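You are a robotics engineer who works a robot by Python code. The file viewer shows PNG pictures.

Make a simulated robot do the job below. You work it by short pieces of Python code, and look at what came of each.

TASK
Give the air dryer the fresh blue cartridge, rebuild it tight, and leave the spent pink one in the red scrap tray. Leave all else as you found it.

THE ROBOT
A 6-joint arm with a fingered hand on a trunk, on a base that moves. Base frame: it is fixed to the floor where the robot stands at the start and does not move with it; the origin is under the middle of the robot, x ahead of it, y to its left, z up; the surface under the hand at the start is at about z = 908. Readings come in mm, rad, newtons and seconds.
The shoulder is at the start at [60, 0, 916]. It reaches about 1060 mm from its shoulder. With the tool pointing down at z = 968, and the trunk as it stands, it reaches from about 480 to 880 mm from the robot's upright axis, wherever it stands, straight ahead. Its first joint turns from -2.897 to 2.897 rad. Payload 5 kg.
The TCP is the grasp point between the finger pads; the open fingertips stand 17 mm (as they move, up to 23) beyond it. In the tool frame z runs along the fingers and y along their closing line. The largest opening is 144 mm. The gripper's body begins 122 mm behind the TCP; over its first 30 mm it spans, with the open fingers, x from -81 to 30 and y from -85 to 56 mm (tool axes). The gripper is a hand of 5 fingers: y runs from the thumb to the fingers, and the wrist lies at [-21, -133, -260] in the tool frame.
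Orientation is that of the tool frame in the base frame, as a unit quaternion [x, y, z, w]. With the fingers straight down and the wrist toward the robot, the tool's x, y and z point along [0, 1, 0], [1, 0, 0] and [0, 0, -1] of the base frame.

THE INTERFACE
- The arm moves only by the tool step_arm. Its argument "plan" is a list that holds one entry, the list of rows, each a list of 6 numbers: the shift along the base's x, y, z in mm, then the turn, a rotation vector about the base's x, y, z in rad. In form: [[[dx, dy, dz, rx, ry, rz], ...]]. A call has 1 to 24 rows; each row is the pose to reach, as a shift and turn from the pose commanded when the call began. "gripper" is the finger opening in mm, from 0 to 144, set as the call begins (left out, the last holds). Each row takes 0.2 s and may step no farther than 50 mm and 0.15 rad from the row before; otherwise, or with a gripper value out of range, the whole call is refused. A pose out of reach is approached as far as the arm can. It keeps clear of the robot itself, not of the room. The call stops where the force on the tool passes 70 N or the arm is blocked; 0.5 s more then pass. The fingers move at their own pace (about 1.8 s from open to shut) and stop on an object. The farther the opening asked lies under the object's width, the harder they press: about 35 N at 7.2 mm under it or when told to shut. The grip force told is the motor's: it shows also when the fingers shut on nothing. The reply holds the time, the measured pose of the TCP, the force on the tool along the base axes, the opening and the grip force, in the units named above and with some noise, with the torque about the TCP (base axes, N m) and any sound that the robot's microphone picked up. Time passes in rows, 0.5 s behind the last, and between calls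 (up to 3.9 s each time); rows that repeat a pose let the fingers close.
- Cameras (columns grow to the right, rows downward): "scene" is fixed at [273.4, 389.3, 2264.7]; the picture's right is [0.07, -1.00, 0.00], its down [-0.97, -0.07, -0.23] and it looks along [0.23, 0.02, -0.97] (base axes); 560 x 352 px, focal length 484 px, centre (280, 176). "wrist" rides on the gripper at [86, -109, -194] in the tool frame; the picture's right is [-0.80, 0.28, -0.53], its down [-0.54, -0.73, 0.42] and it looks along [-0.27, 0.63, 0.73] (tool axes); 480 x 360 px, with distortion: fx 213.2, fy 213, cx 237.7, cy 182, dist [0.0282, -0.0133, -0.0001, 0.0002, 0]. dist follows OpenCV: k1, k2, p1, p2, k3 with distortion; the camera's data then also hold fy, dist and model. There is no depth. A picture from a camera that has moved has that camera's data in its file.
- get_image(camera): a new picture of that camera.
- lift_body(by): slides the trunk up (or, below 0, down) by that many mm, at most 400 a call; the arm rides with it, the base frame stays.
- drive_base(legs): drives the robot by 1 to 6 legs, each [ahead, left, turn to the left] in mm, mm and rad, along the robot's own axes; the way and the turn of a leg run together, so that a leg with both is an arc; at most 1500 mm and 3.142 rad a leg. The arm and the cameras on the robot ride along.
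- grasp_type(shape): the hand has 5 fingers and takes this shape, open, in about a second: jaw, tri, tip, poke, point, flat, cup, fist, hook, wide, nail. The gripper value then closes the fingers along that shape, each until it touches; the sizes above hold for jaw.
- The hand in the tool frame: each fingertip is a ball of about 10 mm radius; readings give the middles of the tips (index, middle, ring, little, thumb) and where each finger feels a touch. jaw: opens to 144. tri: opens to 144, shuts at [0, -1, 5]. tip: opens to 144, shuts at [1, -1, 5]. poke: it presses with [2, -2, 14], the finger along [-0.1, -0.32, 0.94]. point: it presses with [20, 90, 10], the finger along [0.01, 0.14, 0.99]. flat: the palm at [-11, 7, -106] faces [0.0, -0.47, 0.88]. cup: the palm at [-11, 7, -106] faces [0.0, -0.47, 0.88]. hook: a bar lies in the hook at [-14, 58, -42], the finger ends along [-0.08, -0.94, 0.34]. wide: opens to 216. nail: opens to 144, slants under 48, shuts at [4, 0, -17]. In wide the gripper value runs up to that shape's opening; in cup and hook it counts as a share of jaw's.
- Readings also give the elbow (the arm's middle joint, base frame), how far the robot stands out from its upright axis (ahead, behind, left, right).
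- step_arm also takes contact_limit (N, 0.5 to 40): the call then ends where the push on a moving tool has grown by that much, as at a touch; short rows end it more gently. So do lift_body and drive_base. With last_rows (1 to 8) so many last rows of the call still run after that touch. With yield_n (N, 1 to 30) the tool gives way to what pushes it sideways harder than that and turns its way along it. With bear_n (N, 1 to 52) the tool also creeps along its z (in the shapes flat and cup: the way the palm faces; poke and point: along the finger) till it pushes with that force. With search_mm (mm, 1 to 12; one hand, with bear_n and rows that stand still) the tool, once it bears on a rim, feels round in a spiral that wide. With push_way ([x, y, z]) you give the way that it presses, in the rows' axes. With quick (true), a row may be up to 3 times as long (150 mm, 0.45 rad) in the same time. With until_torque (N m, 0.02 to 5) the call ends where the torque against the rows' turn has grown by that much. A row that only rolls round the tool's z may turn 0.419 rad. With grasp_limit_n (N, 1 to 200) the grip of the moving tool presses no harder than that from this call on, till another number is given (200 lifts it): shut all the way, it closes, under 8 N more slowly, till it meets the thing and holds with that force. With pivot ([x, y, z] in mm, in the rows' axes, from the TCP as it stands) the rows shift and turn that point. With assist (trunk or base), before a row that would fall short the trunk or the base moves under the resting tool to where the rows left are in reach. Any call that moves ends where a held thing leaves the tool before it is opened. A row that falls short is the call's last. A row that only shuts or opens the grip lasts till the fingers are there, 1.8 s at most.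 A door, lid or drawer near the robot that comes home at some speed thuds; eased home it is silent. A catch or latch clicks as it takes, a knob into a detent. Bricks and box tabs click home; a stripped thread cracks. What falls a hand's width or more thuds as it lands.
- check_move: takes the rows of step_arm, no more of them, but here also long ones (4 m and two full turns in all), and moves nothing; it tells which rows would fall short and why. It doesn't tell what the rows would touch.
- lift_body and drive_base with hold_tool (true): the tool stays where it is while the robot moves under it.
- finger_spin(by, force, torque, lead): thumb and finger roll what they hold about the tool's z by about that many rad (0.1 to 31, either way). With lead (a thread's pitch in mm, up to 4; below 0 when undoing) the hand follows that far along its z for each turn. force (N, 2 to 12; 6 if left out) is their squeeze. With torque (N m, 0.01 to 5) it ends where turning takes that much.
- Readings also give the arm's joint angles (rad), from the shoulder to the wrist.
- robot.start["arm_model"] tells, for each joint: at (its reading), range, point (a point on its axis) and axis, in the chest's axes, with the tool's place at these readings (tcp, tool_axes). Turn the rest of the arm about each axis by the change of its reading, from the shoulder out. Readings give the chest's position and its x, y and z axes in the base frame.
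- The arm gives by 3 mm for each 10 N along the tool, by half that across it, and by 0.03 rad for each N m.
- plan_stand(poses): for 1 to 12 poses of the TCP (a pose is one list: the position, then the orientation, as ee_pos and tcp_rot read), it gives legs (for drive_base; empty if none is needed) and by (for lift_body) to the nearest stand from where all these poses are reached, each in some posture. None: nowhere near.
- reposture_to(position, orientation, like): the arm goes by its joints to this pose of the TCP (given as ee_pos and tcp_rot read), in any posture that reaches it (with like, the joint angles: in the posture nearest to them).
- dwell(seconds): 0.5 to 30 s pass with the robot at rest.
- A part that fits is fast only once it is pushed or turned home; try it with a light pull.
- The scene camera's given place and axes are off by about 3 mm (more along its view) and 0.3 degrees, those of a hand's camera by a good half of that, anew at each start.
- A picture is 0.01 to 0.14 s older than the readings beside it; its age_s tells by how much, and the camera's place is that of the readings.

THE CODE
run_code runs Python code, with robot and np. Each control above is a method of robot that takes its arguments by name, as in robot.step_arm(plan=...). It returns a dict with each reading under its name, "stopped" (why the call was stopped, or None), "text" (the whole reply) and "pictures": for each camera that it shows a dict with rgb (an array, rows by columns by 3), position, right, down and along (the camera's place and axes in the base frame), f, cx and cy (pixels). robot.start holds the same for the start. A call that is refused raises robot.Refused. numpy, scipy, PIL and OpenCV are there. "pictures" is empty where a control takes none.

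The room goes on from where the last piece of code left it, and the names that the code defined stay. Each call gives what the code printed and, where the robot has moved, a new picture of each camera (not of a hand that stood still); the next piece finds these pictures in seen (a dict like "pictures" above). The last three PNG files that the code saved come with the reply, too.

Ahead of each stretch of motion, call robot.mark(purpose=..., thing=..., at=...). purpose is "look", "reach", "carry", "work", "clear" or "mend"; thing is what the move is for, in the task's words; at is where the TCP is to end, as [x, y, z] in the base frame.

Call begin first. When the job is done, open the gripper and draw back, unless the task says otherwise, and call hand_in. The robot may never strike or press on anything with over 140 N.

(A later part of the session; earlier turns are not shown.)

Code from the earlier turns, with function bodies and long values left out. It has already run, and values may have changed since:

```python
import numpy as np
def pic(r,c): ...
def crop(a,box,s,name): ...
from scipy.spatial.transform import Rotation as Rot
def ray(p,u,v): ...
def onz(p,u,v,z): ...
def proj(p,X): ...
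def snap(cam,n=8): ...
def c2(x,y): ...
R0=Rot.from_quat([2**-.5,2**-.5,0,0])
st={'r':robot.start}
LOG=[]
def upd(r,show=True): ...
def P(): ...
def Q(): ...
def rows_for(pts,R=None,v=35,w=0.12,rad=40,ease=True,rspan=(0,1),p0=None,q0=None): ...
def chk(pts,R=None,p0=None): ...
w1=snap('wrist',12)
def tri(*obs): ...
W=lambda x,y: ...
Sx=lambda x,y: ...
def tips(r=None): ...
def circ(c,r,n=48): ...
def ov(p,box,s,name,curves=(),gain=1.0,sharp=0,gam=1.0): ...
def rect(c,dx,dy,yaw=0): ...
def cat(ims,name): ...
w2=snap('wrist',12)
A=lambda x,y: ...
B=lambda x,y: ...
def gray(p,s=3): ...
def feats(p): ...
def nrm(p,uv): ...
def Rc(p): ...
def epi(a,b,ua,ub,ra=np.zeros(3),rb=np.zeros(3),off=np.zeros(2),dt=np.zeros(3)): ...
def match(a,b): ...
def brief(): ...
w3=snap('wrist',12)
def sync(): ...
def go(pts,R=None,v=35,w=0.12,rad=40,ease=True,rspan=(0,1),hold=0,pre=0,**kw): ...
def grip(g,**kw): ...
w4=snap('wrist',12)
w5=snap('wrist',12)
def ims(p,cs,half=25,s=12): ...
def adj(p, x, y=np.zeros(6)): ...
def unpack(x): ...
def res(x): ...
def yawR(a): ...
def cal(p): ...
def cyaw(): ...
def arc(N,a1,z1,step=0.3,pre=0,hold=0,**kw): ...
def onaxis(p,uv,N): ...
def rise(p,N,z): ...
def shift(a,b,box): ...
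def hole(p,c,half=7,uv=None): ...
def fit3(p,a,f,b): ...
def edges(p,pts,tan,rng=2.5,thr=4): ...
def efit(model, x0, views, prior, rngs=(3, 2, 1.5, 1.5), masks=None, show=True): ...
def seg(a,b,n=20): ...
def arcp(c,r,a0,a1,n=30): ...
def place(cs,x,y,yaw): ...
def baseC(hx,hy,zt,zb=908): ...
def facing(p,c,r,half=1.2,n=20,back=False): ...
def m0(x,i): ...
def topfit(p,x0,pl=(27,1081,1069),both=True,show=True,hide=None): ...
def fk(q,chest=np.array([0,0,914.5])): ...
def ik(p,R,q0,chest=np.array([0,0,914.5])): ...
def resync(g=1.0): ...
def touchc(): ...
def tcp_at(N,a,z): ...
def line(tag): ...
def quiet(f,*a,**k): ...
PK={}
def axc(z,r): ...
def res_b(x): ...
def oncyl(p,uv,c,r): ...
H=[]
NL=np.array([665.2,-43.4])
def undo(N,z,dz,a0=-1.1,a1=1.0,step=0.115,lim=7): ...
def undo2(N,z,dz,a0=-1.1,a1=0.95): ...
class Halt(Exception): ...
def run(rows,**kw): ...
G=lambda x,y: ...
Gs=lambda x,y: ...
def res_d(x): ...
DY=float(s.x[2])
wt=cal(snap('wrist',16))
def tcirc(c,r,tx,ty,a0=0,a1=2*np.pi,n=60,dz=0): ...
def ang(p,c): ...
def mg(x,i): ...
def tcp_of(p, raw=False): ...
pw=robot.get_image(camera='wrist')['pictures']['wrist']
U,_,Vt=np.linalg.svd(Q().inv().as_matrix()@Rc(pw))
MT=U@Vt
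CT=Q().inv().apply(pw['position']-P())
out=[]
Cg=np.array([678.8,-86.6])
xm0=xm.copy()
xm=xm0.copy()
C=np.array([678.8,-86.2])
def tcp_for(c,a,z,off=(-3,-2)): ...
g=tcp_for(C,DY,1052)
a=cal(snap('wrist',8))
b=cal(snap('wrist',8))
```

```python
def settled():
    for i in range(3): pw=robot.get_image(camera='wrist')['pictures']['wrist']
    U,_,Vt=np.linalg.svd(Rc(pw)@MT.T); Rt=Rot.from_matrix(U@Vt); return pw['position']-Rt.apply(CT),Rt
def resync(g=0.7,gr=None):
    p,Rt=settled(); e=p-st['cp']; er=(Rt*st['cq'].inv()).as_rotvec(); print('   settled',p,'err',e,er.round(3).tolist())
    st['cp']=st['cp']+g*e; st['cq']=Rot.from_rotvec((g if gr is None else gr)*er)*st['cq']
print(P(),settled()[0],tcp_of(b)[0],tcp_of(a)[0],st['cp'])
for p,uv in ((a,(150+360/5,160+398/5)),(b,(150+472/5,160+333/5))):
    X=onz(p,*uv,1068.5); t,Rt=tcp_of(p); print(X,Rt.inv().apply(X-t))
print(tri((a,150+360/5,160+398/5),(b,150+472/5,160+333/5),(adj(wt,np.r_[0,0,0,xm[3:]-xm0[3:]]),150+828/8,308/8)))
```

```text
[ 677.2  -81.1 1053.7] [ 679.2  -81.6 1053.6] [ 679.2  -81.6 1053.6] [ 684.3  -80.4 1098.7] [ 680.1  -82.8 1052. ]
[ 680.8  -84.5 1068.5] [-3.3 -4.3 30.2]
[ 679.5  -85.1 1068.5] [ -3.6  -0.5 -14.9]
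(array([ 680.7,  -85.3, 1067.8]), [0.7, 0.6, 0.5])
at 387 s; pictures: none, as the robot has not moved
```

```python
for r in (robot.start,st['r']):
    pw=r['pictures'].get('wrist')
    if pw is not None: print(Rot.from_quat(r['tcp_rot']).inv().apply(pw['position']-np.array(r['ee_pos'])),pw['position'])
    else: print('none')
print(robot.get_image(camera='wrist')['pictures']['wrist']['position'])
for w,pos,q in [(w1,[554.0,-135.9,1140.7],LOG[1]['tcp_rot']),(w2,LOG[2]['ee_pos'],LOG[2]['tcp_rot']),(w3,LOG[3]['ee_pos'],LOG[3]['tcp_rot']),(w4,LOG[4]['ee_pos'],LOG[4]['tcp_rot']),(w5,LOG[5]['ee_pos'],LOG[5]['tcp_rot'])]:
    U,_,Vt=np.linalg.svd(Rc(w)@MT.T); Rt=Rot.from_matrix(U@Vt)
    print(Rt.inv().apply(w['position']-pos),(Rt*Rot.from_quat(q).inv()).as_rotvec()*1000)
```

```text
[  86.7 -107.1 -195. ] [ 425.4  167.  1226.1]
none
[ 554.9  -19.9 1246.6]
[  86.1 -108.7 -193.4] [-3.1  1.1 -3.4]
[  86.3 -107.6 -194.8] [-1.6  0.3 -2.9]
[  87.1 -108.2 -193.4] [-0.9  0.8 -1. ]
[  86.7 -109.3 -193.1] [-0.6  3.  -1.7]
[  84.1 -108.  -192.3] [-1.6  0.1 -3.4]
at 387 s; pictures: none, as the robot has not moved
```

```python
CT=np.array([86.1,-108.6,-193.8])
MT=(R0.inv()*Rot.from_rotvec([-0.0013,0.0009,-0.0021])*R0).as_matrix()@MT
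r=grip(36,grasp_limit_n=10)
for i in range(6):
    q=robot.get_image(camera='wrist'); print(q['pictures']['wrist']['position'],end=' ')
print(r['fingertips'])
b=cal(snap('wrist',8)); PK['tube_grasp']=(P(),Q(),st['cp'].copy(),b)
ov(b,(150,160,280,310),7,'w.png',[circ([680,-85.2,1068.5],26.3)],sharp=1.5,gam=0.7)
```

```text
t 388.1 pos [ 677.7  -81.  1053.6] err [-2.4  1.8  1.6] rv [-0.001, -0.001, 0.218] F [-0.07, 0.07, 0.05] T [0.0, -0.04, -0.01] w 41.9 gf 10.0 touch [(0, [4.0, 23.4, 5.2]), (1, [-14.3, 23.1, 5.9]), (4, [-1.1, -25.6, 3.8])]  {}
[ 554.7  -19.4 1247.3] [ 554.7  -19.4 1247.3] [ 554.7  -19.4 1247.3] [ 554.7  -19.4 1247.3] [ 554.7  -19.4 1247.3] [ 554.7  -19.4 1247.3] [[8.7, 29.0, 5.1], [-16.4, 30.6, 6.4], [-38.9, 25.2, 1.4], [-60.9, 28.5, -16.2], [-0.3, -33.4, 3.6]]
at 388 s; pictures: scene, wrist, w.png
```

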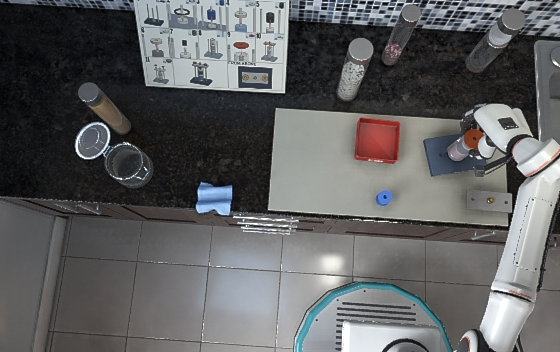

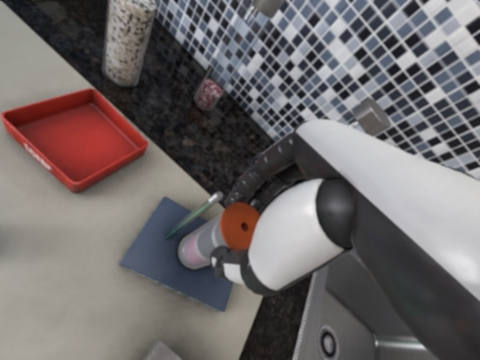

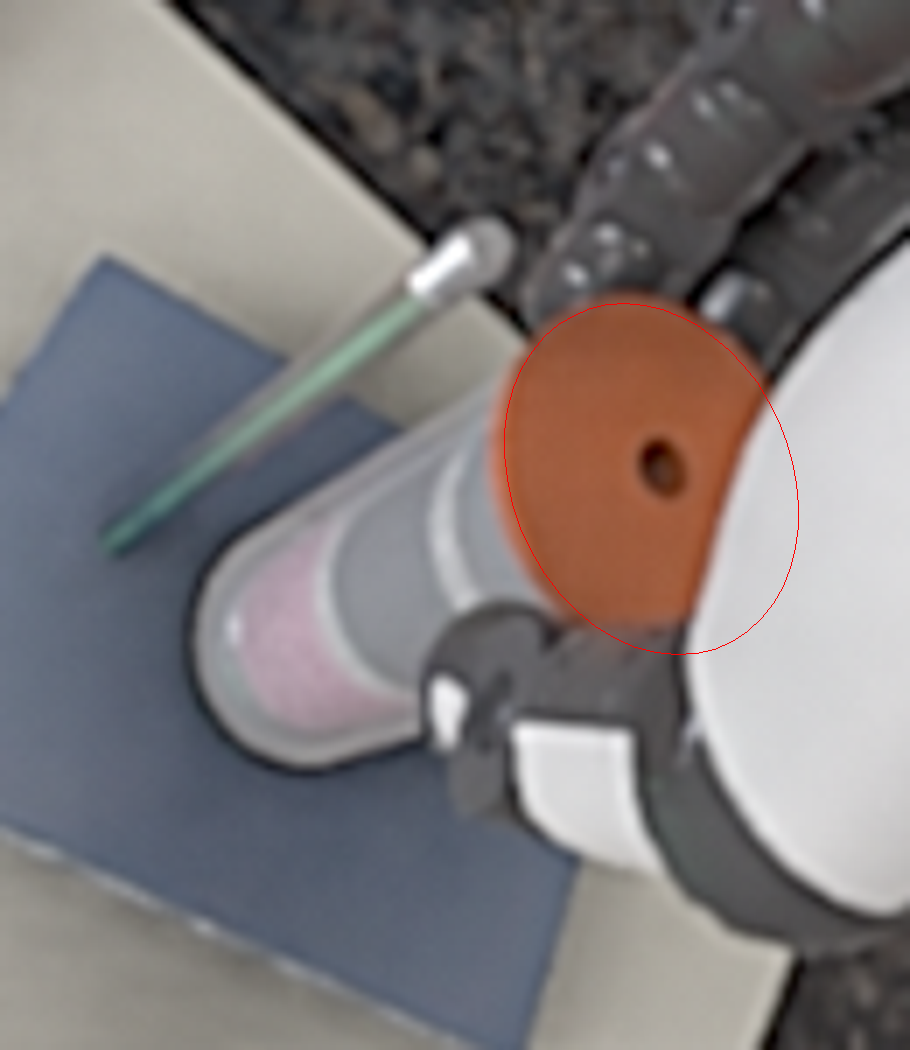

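```python
robot.mark(purpose='carry',thing='clear tube with the red seal to the mat',at=[570,270,1028])
c=st['cp'].copy()
go([c+[0,0,70]],None,v=7,contact_limit=6)
p=cal(snap('wrist',8)); s=cal(snap('scene',8))
cat([ov(p,(130,160,280,310),6,None,sharp=1.5,gam=0.7),ov(s,(420,100,520,190),9,None)],'w.png')
```

```text
t 391.7 pos [ 680.3  -81.7 1123.8] err [0.2 1.1 1.8] rv [-0.001, -0.001, 0.218] F [0.1, -0.4, 0.0] T [-0.01, 0.01, -0.03] w 40.5 gf 10.5 touch [(0, [4.0, 21.8, 6.4]), (1, [-13.9, 23.2, 6.2]), (4, [-0.2, -25.5, 4.0])]  {}
at 392 s; pictures: scene, wrist, w.png
```

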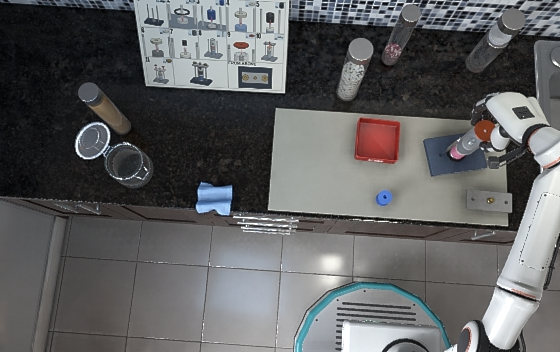

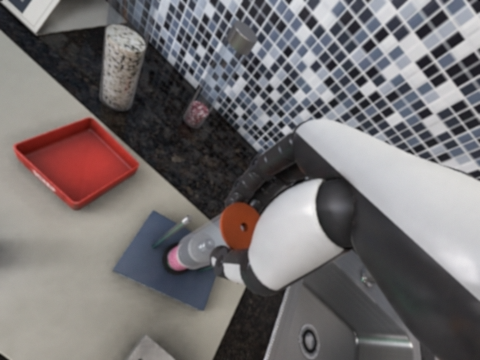

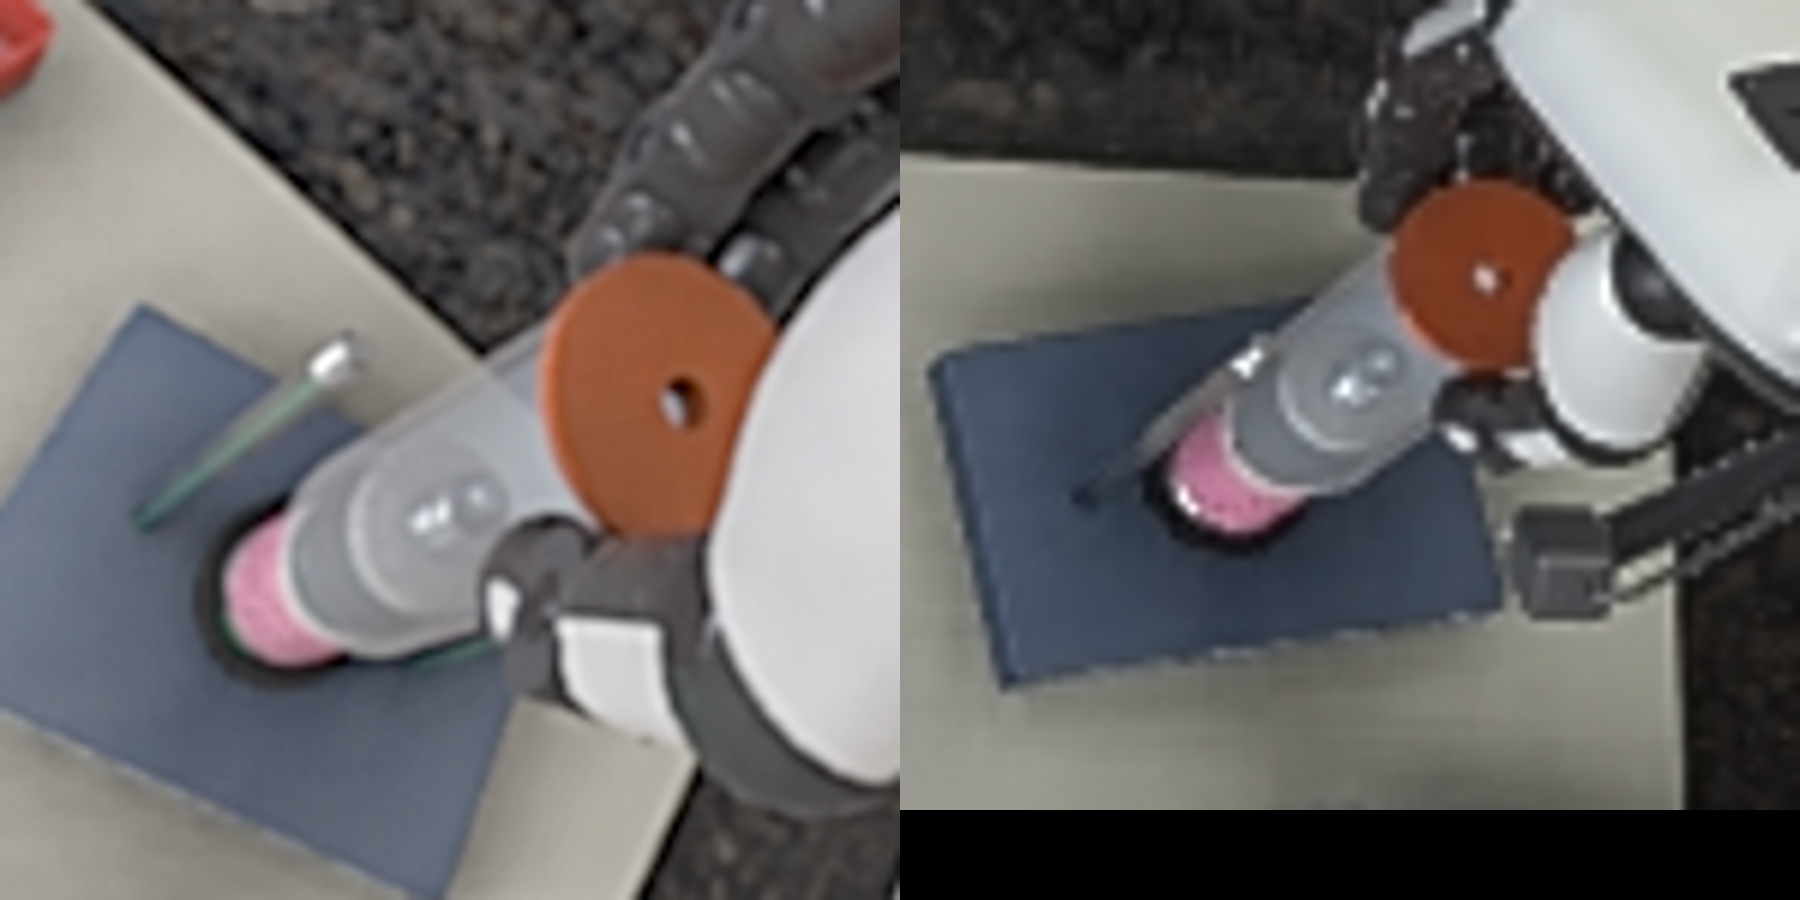

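```python
PK['tube_mid']=p
c=st['cp'].copy()
go([[c[0],c[1],1200]],None,v=12,contact_limit=6)
if st['r']['stopped']: raise Halt('force')
PK['tube_top']=p=cal(snap('wrist',8)); PK['tube_top_s']=s=cal(snap('scene',8))
cat([ov(p,(130,160,280,310),6,None,sharp=1.5,gam=0.7),ov(s,(420,100,520,190),9,None)],'w.png')
```

```text
t 395.2 pos [ 677.8  -82.  1199.8] err [-2.3  0.8 -0.2] rv [-0.001, -0.001, 0.218] F [0.1, 0.2, -0.6] T [0.01, 0.0, -0.03] w 40.5 gf 9.7 touch [(0, [3.7, 22.3, 6.8]), (1, [-13.7, 22.4, 5.6]), (4, [-1.2, -24.7, 4.5])]  {}
at 395 s; pictures: scene, wrist, w.png
```

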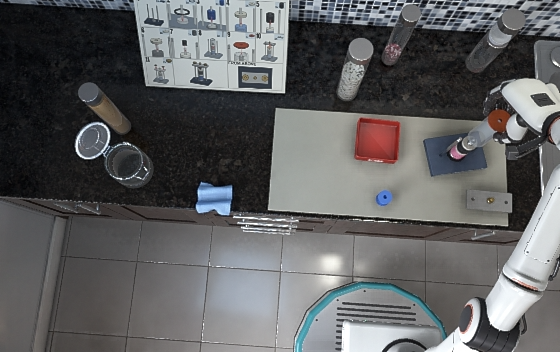

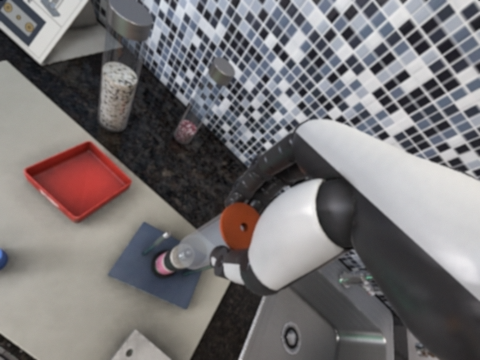

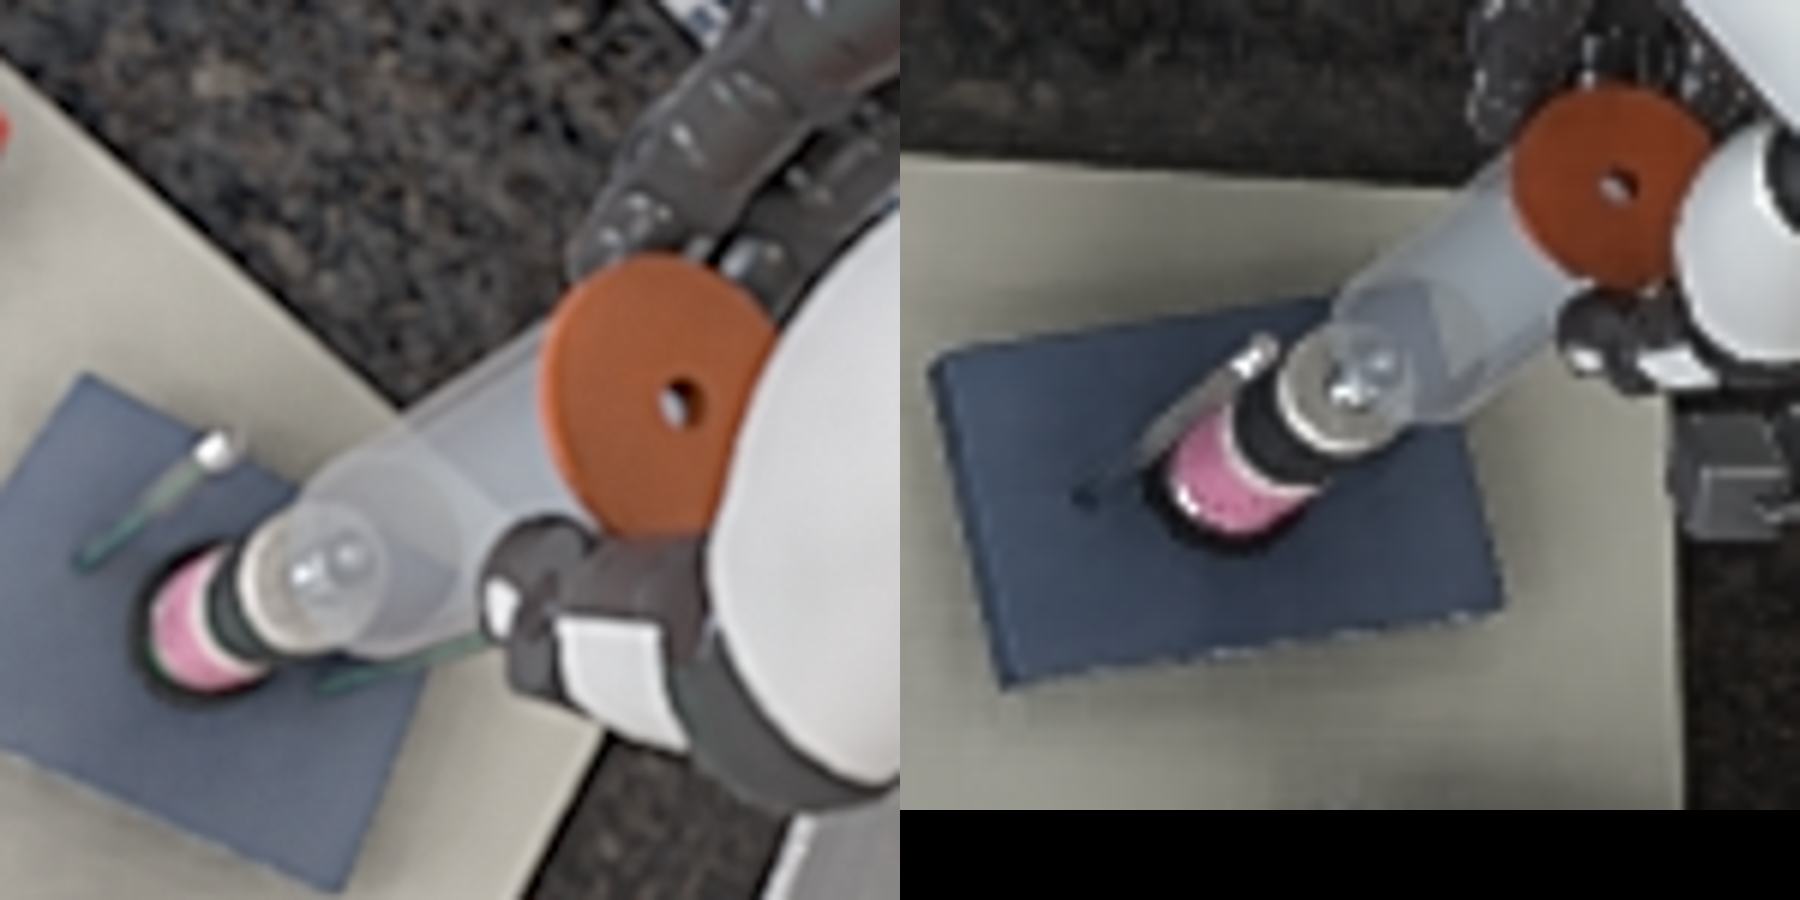

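```python
go([[585,-103,1203],[570,270,1150],[570,270,1037]],yawR(DY),v=32,rad=70)
r=go([[570,270,1020]],yawR(DY),v=3,ease=False,contact_limit=2)
p=cal(snap('wrist',8)); s=cal(snap('scene',12)); sc9=s
cat([ov(p,(130,160,280,310),6,None,sharp=1.5,gam=0.7),ov(s,(420,115,505,190),11,None)],'w.png')
```

```text
t 400.7 pos [ 567.4  269.6 1038.3] err [-2.6 -0.4  1.3] rv [0.001, -0.001, 0.215] F [-0.5, -0.3, -0.9] T [0.01, -0.02, 0.0] w 40.4 gf 10.4 touch [(0, [3.6, 21.5, 5.7]), (1, [-15.4, 23.0, 4.6]), (4, [-1.2, -25.2, 3.5])]  {}
t 402.4 pos [ 568.1  270.  1027.5] err [-1.9  0.   0. ] rv [0.001, -0.001, 0.215] F [-0.6, -1.0, 0.3] T [0.01, 0.04, -0.01] w 40.5 gf 10.0 touch [(0, [4.7, 22.2, 5.5]), (1, [-14.8, 21.0, 5.1]), (4, [-0.9, -25.9, 3.8])] stopped in row 6: the force on the tool changed by as much as was asked; th {}
at 402 s; pictures: scene, wrist, w.png
```

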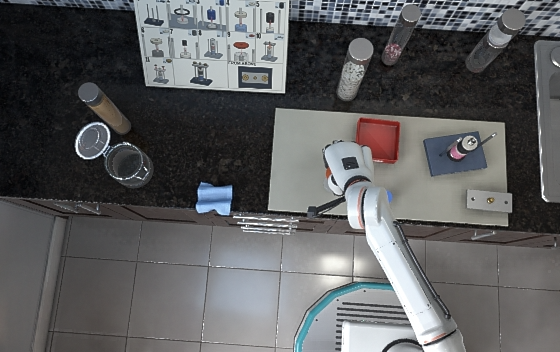

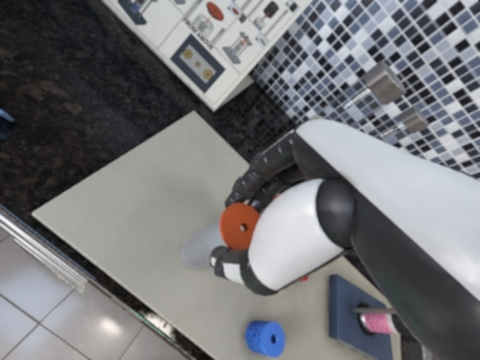

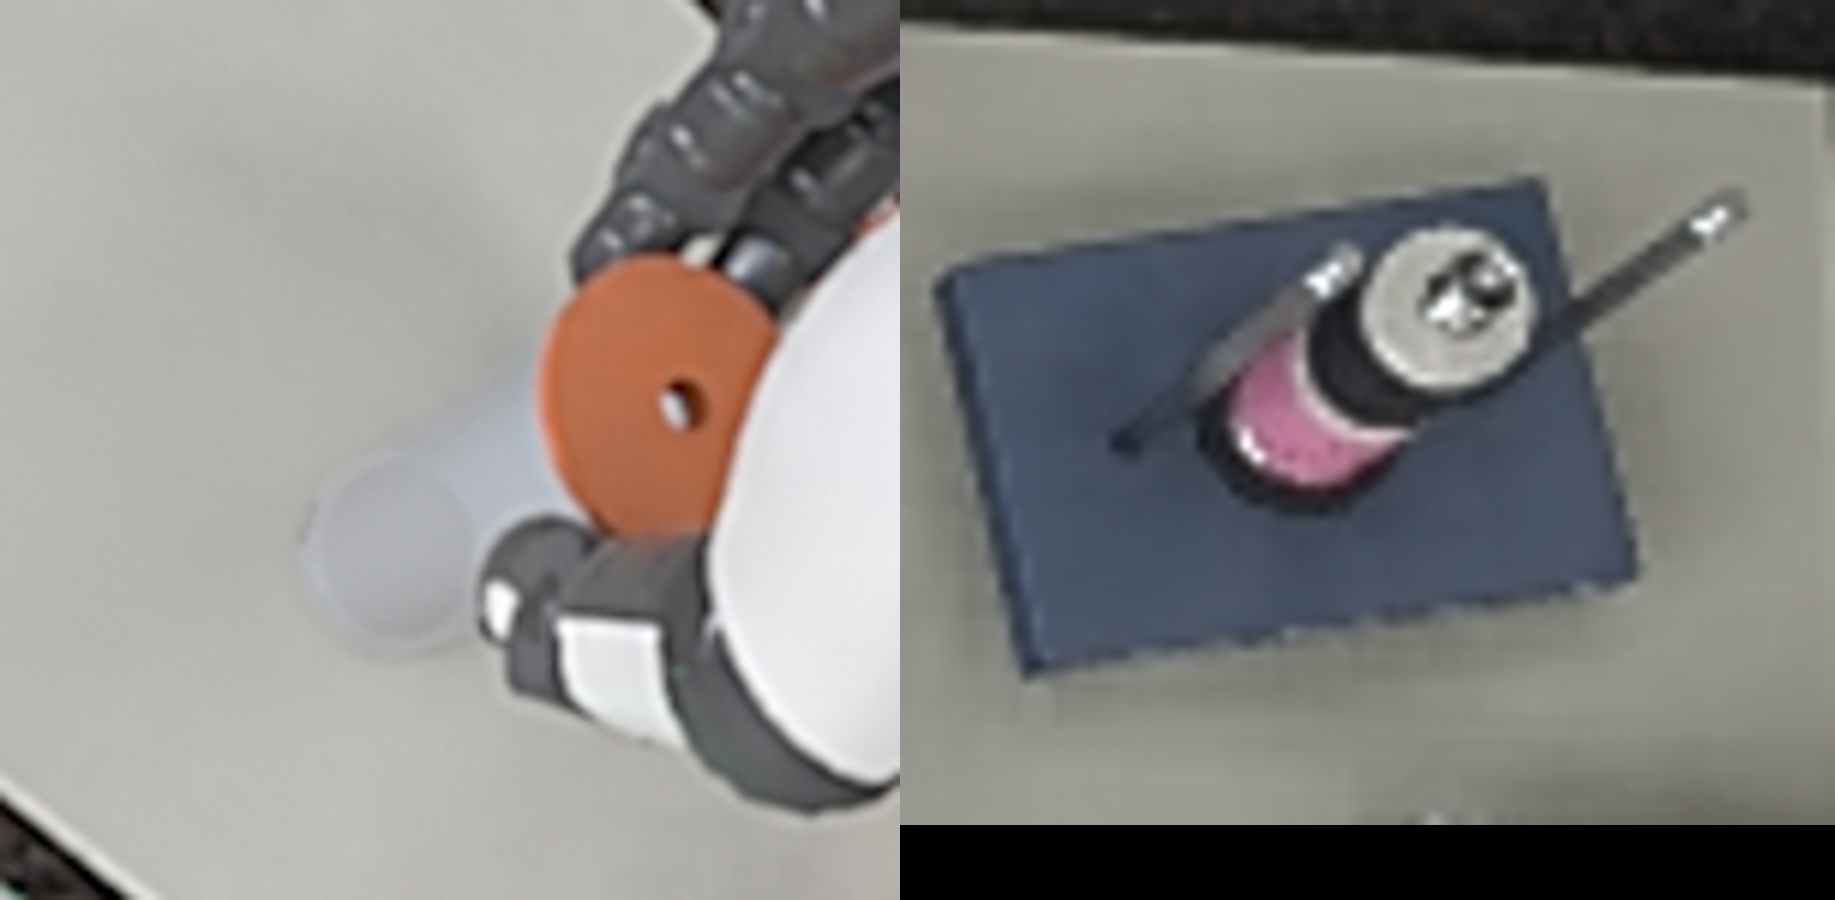

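```python
robot.mark(purpose='clear',thing='clear tube',at=[570,270,1090])
go([st['cp']+[0,0,-0.5]],None,hold=2,gripper=76)
PK['tube_park']=(P(),Q(),st['cp'].copy(),cal(snap('wrist',8)))
robot.mark(purpose='reach',thing='spring on top of the stack',at=[680,-83,1057])
C=np.array([679.3,-85.8])
g=tcp_for(C,DY,1057,(-3.5,-2))
go([[570,270,1140],[g[0]-25,g[1]-5,1135]],yawR(DY),v=45,rad=60)
resync(0.7)
p=cal(snap('wrist',12)); PK['stack_view']=p
cat([ov(p,(150,190,250,290),9,None,[axc(1036,19),axc(1062,9)],sharp=1.5,gam=0.7),ov(H[-1][2],(180,0,320,100),7,None,sharp=1.5)],'w.png')
```

```text
t 404.3 pos [ 567.1  270.1 1027.4] err [-2.9  0.1  0.4] rv [0.001, -0.001, 0.215] F [0.05, 0.3, 0.28] T [0.02, 0.0, -0.01] w 75.3 gf 0.2 touch []  {}
t 408.2 pos [ 653.3  -84.3 1134.5] err [-2.2  2.7 -0.5] rv [0.001, -0.001, 0.215] F [0.3, 0.2, 0.6] T [0.02, 0.02, -0.03] w 75.5 gf 0.0 touch []  {}
   settled [ 653.6  -84.4 1135.1] err [-1.9  2.6  0.1] [-0.001, 0.001, -0.001]
at 408 s; pictures: scene, wrist, w.png
```

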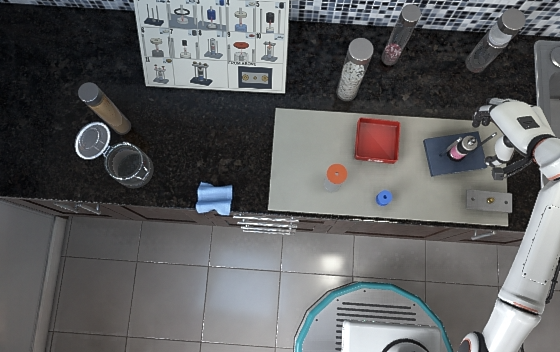

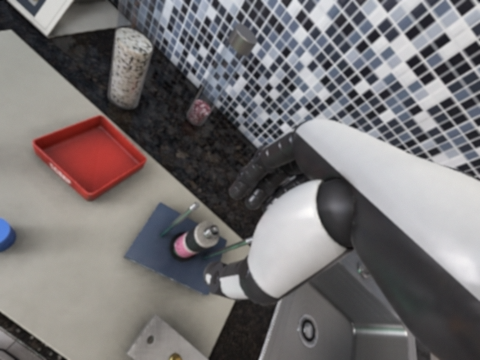

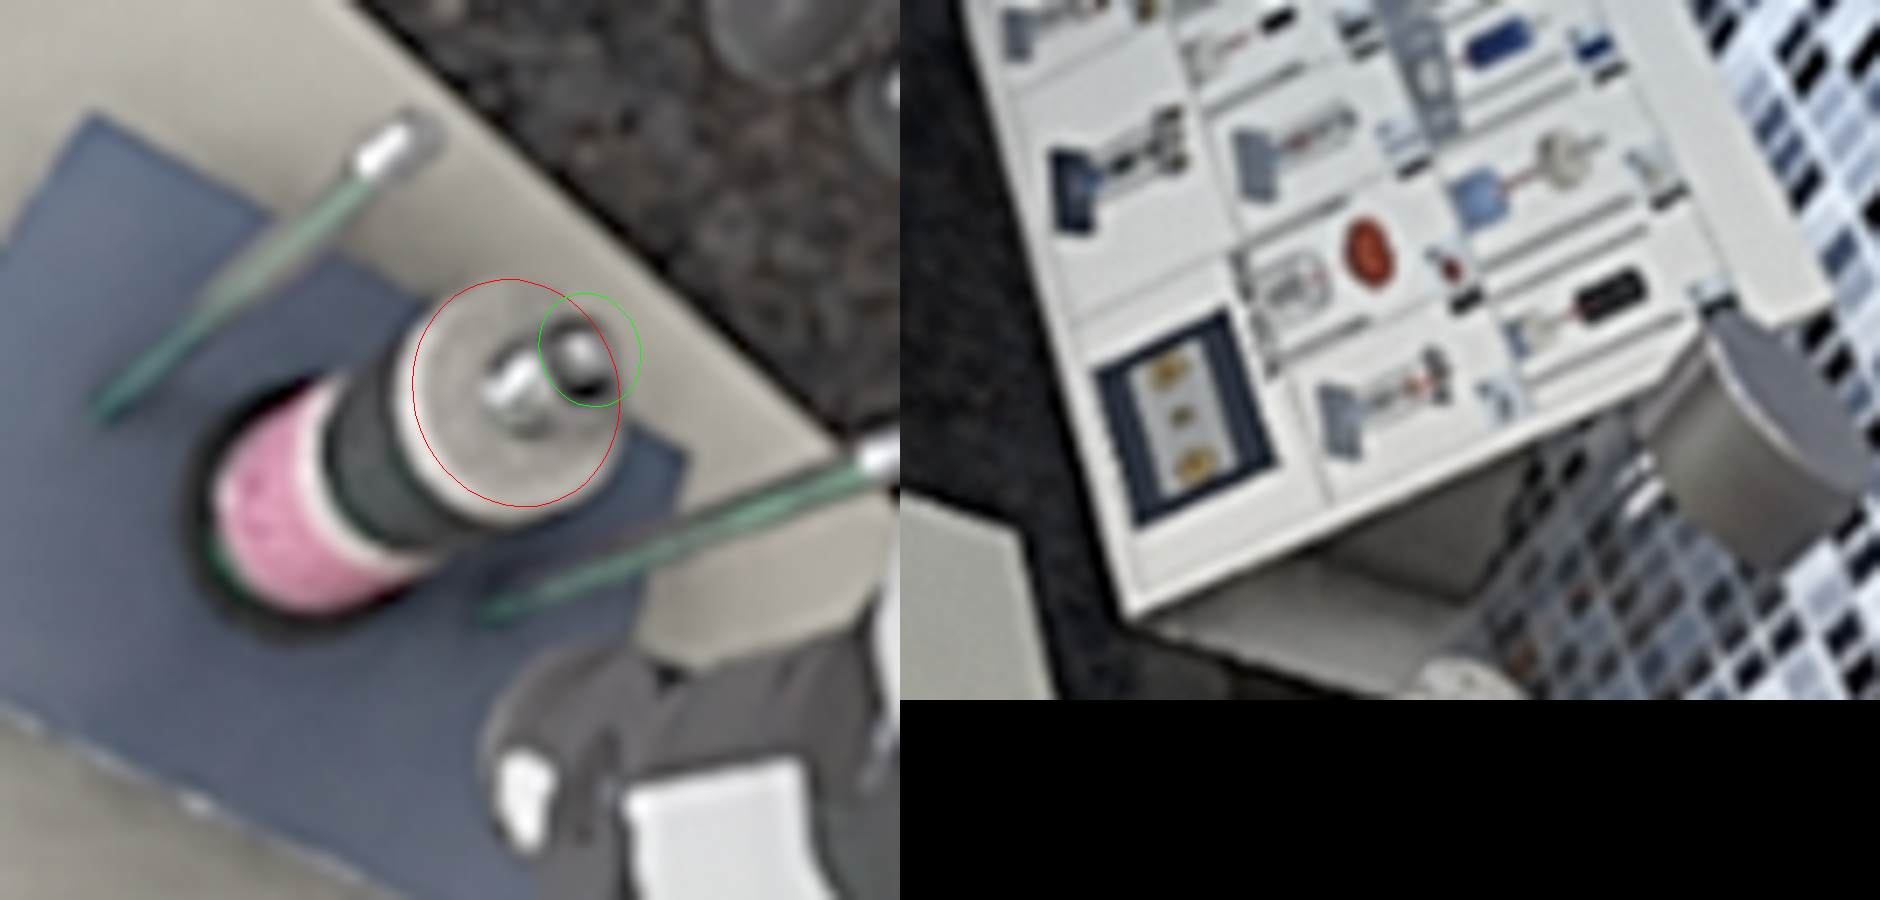

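```python
p=PK['stack_view']
S9=lambda x,y:(sc9,420+(x-900)/11,115+y/11); V9=lambda x,y:(p,150+x/9,190+y/9)
print('spring top',tri(V9(577,353),S9(1484,280)),onaxis(p,(150+577/9,190+353/9),C))
print('rodL top',tri(V9(418,135),S9(1345,258)))
print('rodL foot',onz(*V9(98,412),931),'rodR foot',onz(*V9(485,612),931), 'rodR top',onz(*S9(1730,203),1093))
vw=[p,sc9]
def md(x,i):
    c=x[:3]; a=ang(vw[i],c); return [arcp(c-[0,0,7],x[3],a-1.3,a+1.3,40),arcp(c,x[3],a+np.pi-1.5,a+np.pi+1.5,40)]
x=efit(md,[*C,1036,19],vw,[4,4,2,2])
go([[g[0]-3,g[1],1110],[g[0],g[1],1082]],yawR(DY+0.15),v=20,rad=20,gripper=44)
resync(0.6)
q=cal(snap('wrist',12))
ov(q,(180,190,260,270),12,'w.png',[axc(1036,19),axc(1058,7.5)],sharp=1.5,gam=0.7)
```

```text
spring top (array([ 680.4,  -85.8, 1056.8]), [0.4, 0.8]) (np.float64(1057.8683014841458), array([0.2, 0.6]))
rodL top (array([ 672.6,  -41.5, 1087.5]), [0.6, 1.2])
rodL foot [669.  -40.7 931. ] rodR foot [ 689.4 -130.4  931. ] rodR top [ 691.4 -129.3 1093. ]
fit [680.655, -86.975, 1034.692, 19.74] n [71, 76] med px 0.19
t 409.9 pos [ 679.2  -81.9 1081.5] err [-1.3  0.1 -0.5] rv [0.004, 0.001, 0.363] F [-0.1, 0.8, 0.4] T [0.02, -0.01, 0.01] w 43.8 gf 0.0 touch []  {}
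   settled [ 679.8  -81.4 1081.2] err [-0.7  0.5 -0.8] [0.004, 0.004, 0.001]
at 410 s; pictures: scene, wrist, w.png
```

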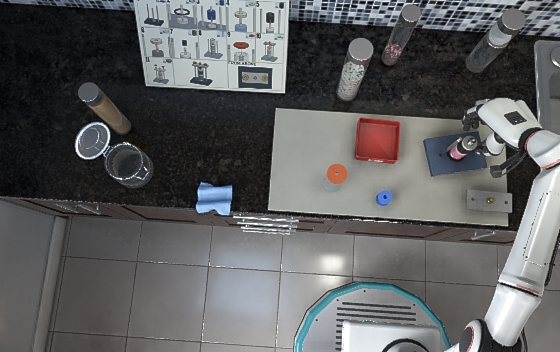

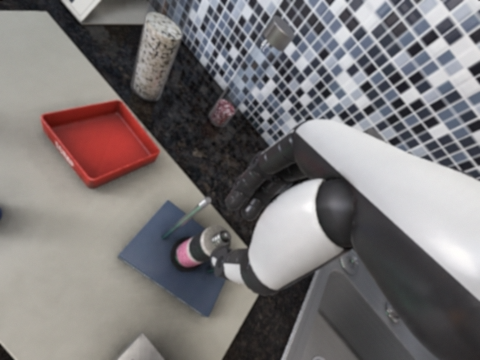

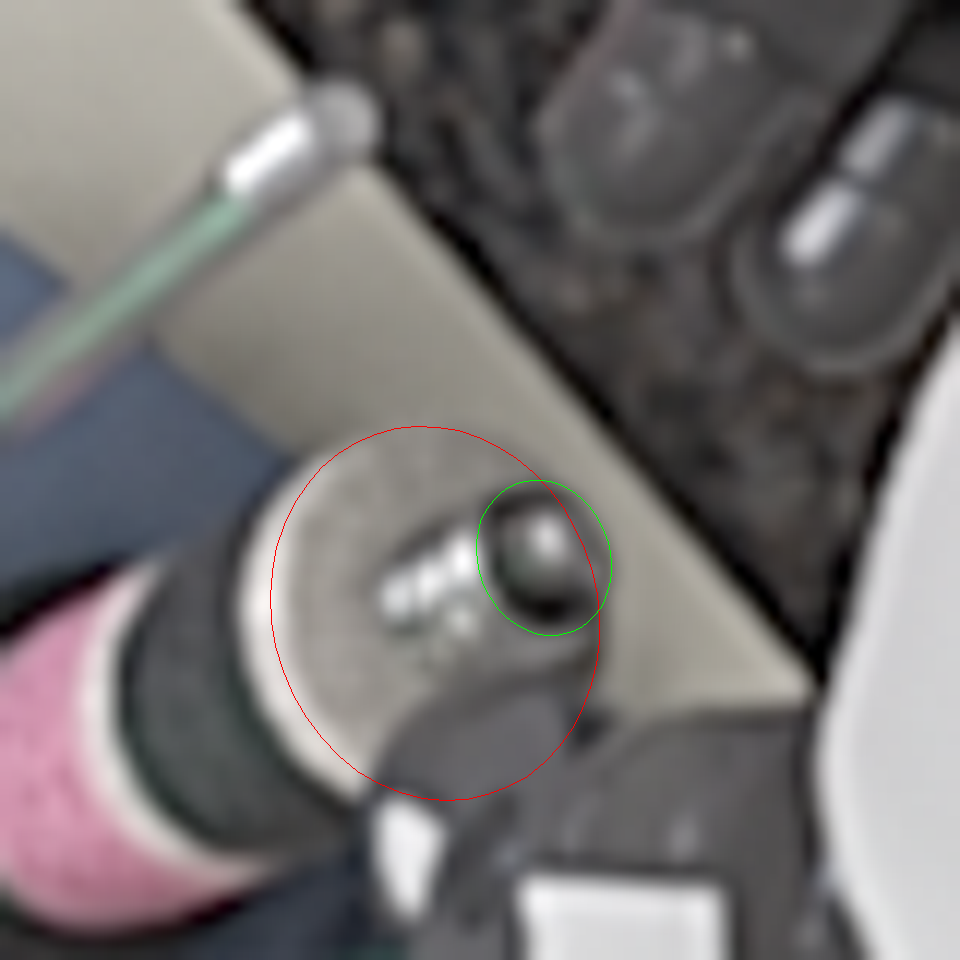

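```python
print('rodL top',tri(V9(418,135),(q,180+345/12,190+120/12),(PK['tube_grasp'][3],150+490/7,160+245/7)))
C=np.array([679.7,-86.0]); YA=DY+0.25
go([tcp_for(C,YA,1055.5,(-3.5,-0.5))],yawR(YA),v=8,gripper=36,contact_limit=2)
if st['r']['stopped'] or st['r'].get('touch'): raise Halt('touch')
a=cal(snap('wrist',8))
r=grip(0,grasp_limit_n=4); print(r['fingertips'])
b=cal(snap('wrist',8)); PK['spring_grasp']=(P(),Q(),st['cp'].copy(),b)
cat([ov(w,(195,190,265,260),11,None,[axc(1036,19),axc(1058,7.5)],sharp=1.5,gam=0.7) for w in (a,b)],'w.png')
```

```text
rodL top (array([ 666.5,  -40.4, 1098.4]), [0.7, 0.8, 0.4])
t 411.5 pos [ 678.9  -82.9 1055.9] err [ 0.3 -0.3  0.4] rv [0.0, 0.0, 0.464] F [-0.2, -0.3, 0.6] T [0.02, 0.02, 0.01] w 36.7 gf 0.1 touch []  {}
t 413.4 pos [ 678.9  -82.8 1056.2] err [ 0.3 -0.2  0.7] rv [0.001, 0.001, 0.464] F [-0.03, 0.04, 0.16] T [0.0, 0.0, 0.0] w 7.8 gf 3.8 touch [(0, [2.7, 4.0, 4.8]), (1, [-10.9, 5.7, 4.2]), (4, [-2.3, -8.8, 4.0])]  {}
[[7.5, 9.5, 5.5], [-15.8, 12.8, 6.0], [-39.2, 5.1, 1.3], [-60.0, 8.2, -18.1], [0.4, -18.1, 5.0]]
at 413 s; pictures: scene, wrist, w.png
```

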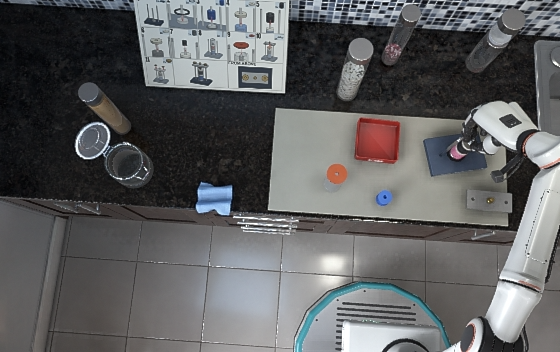

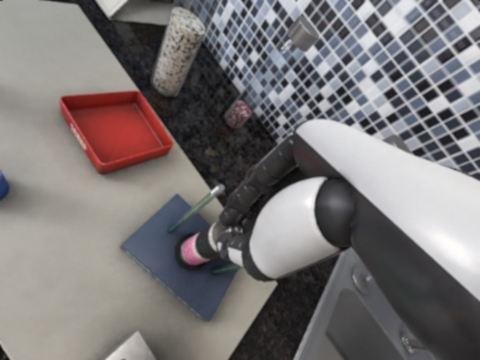

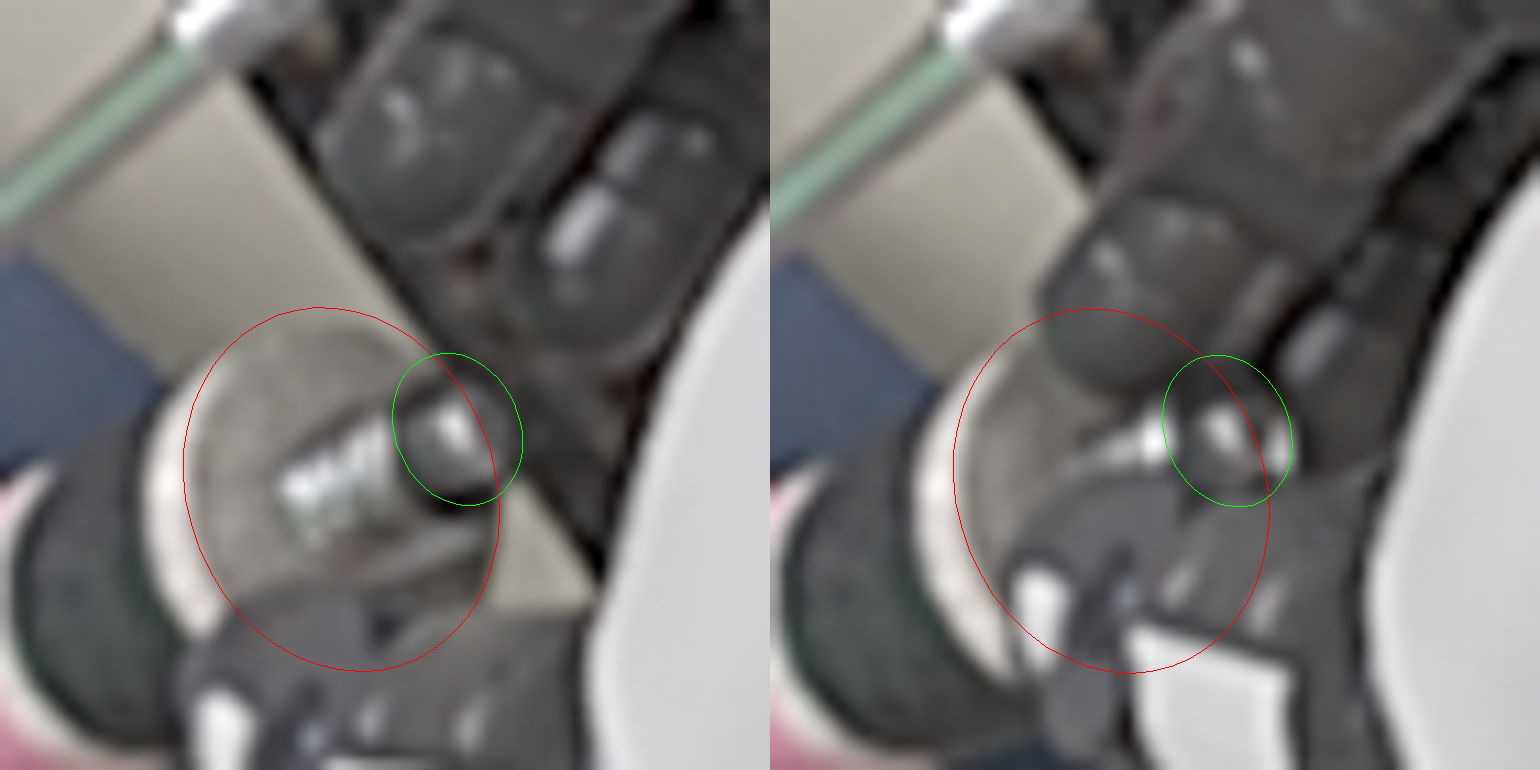

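```python
robot.mark(purpose='carry',thing='spring to the mat',at=[545,50,929])
c=st['cp'].copy()
go([c+[0,0,32]],None,v=8,contact_limit=3)
if st['r']['stopped']: raise Halt('force')
p=cal(snap('wrist',8)); PK['spring_up']=p
ov(p,(185,190,265,270),11,'w.png',sharp=1.5,gam=0.7)
```

```text
t 415.1 pos [ 678.7  -83.9 1086.9] err [ 0.1 -1.3 -0.6] rv [0.001, -0.001, 0.464] F [0.0, 0.9, -0.3] T [0.0, 0.01, -0.02] w 4.9 gf 4.6 touch [(0, [1.5, 4.0, 5.4]), (1, [-10.9, 6.4, 6.4]), (4, [-3.0, -8.3, 3.9])]  {}
at 415 s; pictures: scene, wrist, w.png
```

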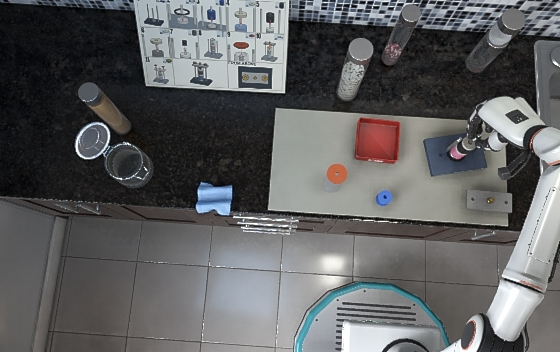

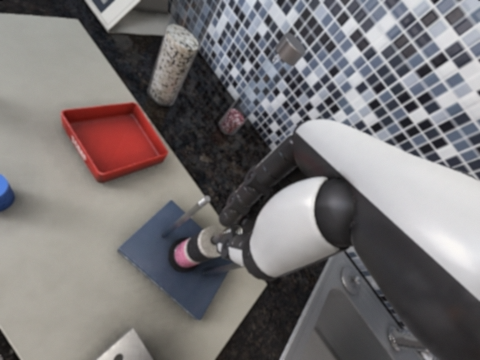

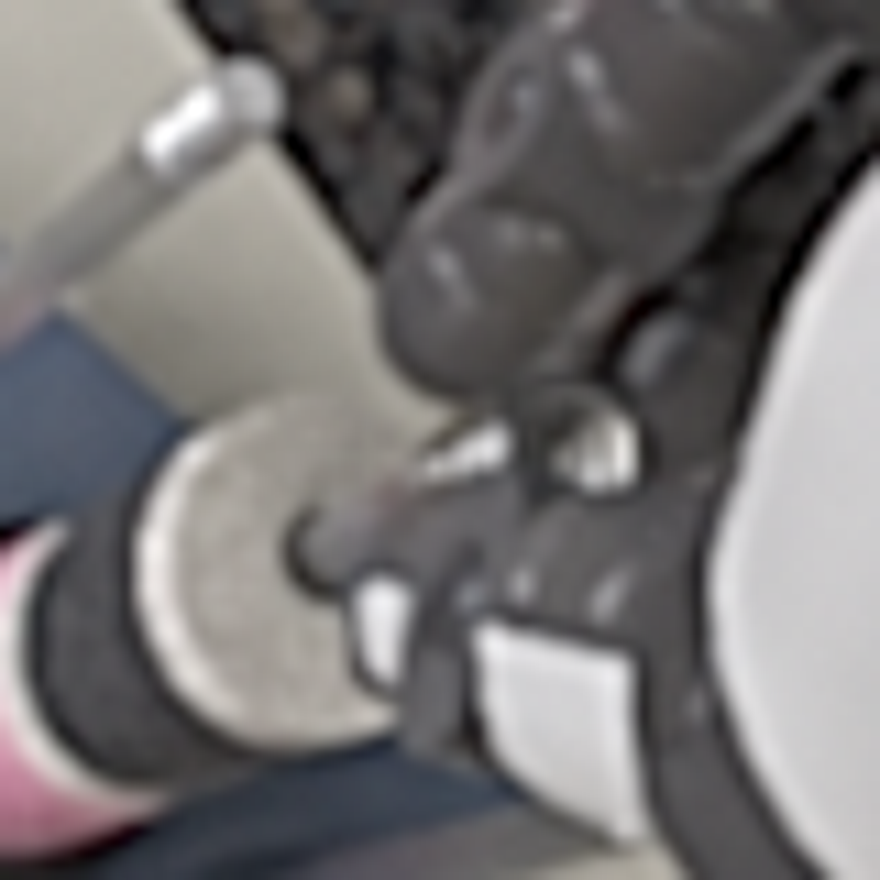

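```python
c=st['cp'].copy()
go([[c[0],c[1],1135],[548,45,1110],[545,50,938]],yawR(YA),v=40,rad=30)
resync(0.6)
wS=cal(snap('wrist',12))
r=go([[545,50,922]],yawR(YA),v=2,ease=False,contact_limit=1.5)
p=cal(snap('wrist',8))
cat([ov(p,(195,190,265,260),10,None,sharp=1.5,gam=0.7)],'w.png')
```

```text
t 418.8 pos [546.9  45.7 938.7] err [ 1.9 -4.3  0.7] rv [0.0, 0.0, 0.465] F [0.2, -0.5, -0.8] T [0.02, 0.01, -0.02] w 4.4 gf 4.2 touch [(0, [1.6, 3.7, 6.1]), (1, [-12.1, 6.3, 5.7]), (4, [-3.1, -8.4, 4.1])]  {}
   settled [547.5  47.  938.1] err [ 2.5 -3.   0.1] [0.003, -0.0, 0.0]
t 420.9 pos [544.7  49.2 928.3] err [-0.9 -0.1  0.1] rv [0.001, -0.001, 0.465] F [0.0, 0.6, 0.1] T [0.01, -0.03, 0.0] w 4.4 gf 4.1 touch [(0, [2.4, 4.5, 6.2]), (1, [-11.2, 6.2, 6.2]), (4, [-2.7, -9.0, 3.8])] stopped in row 8: the force on the tool changed by as much as was asked; th {}
at 421 s; pictures: scene, wrist, w.png
```

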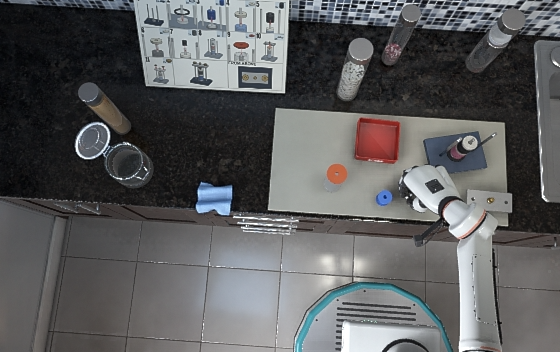

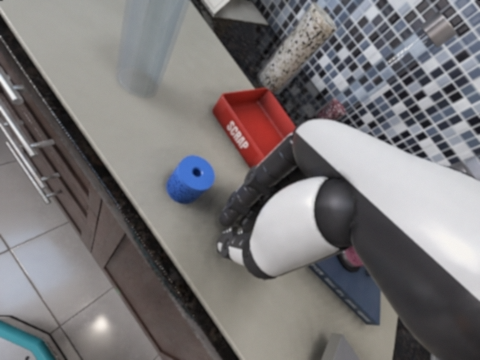

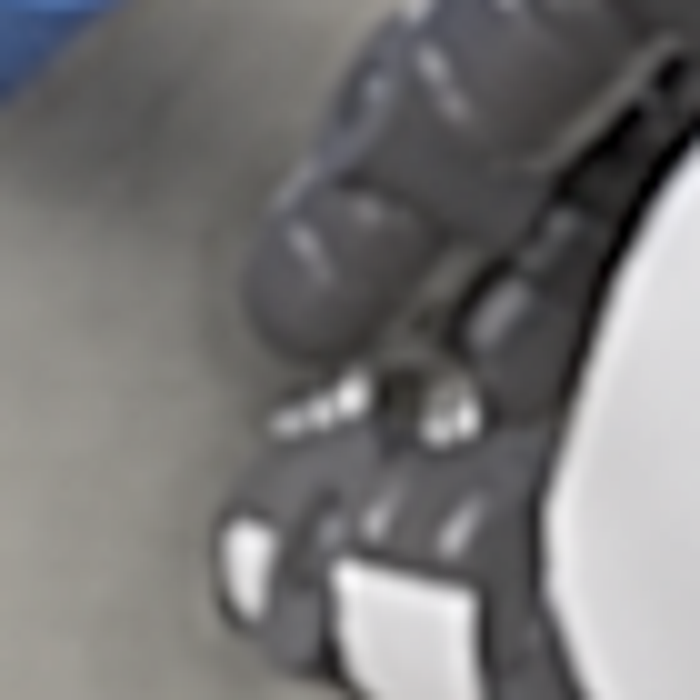

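```python
robot.mark(purpose='clear',thing='spring',at=[545,50,970])
go([st['cp']+[0,0,-0.3]],None,hold=2,gripper=30)
p=cal(snap('wrist',12)); PK['spring_park']=(P(),Q(),st['cp'].copy(),p)
cat([ov(p,(195,190,265,260),10,None,sharp=1.5,gam=0.7),ov(p,(160,145,230,215),10,None,[circ([535,117.5,950],19.5)],sharp=1.5)],'w.png')
```

```text
t 422.6 pos [544.4  50.4 928.9] err [-1.2  1.1  1. ] rv [0.001, -0.001, 0.463] F [0.28, -0.3, 0.13] T [0.01, -0.01, 0.0] w 27.8 gf 0.0 touch []  {}
at 423 s; pictures: scene, wrist, w.png
```

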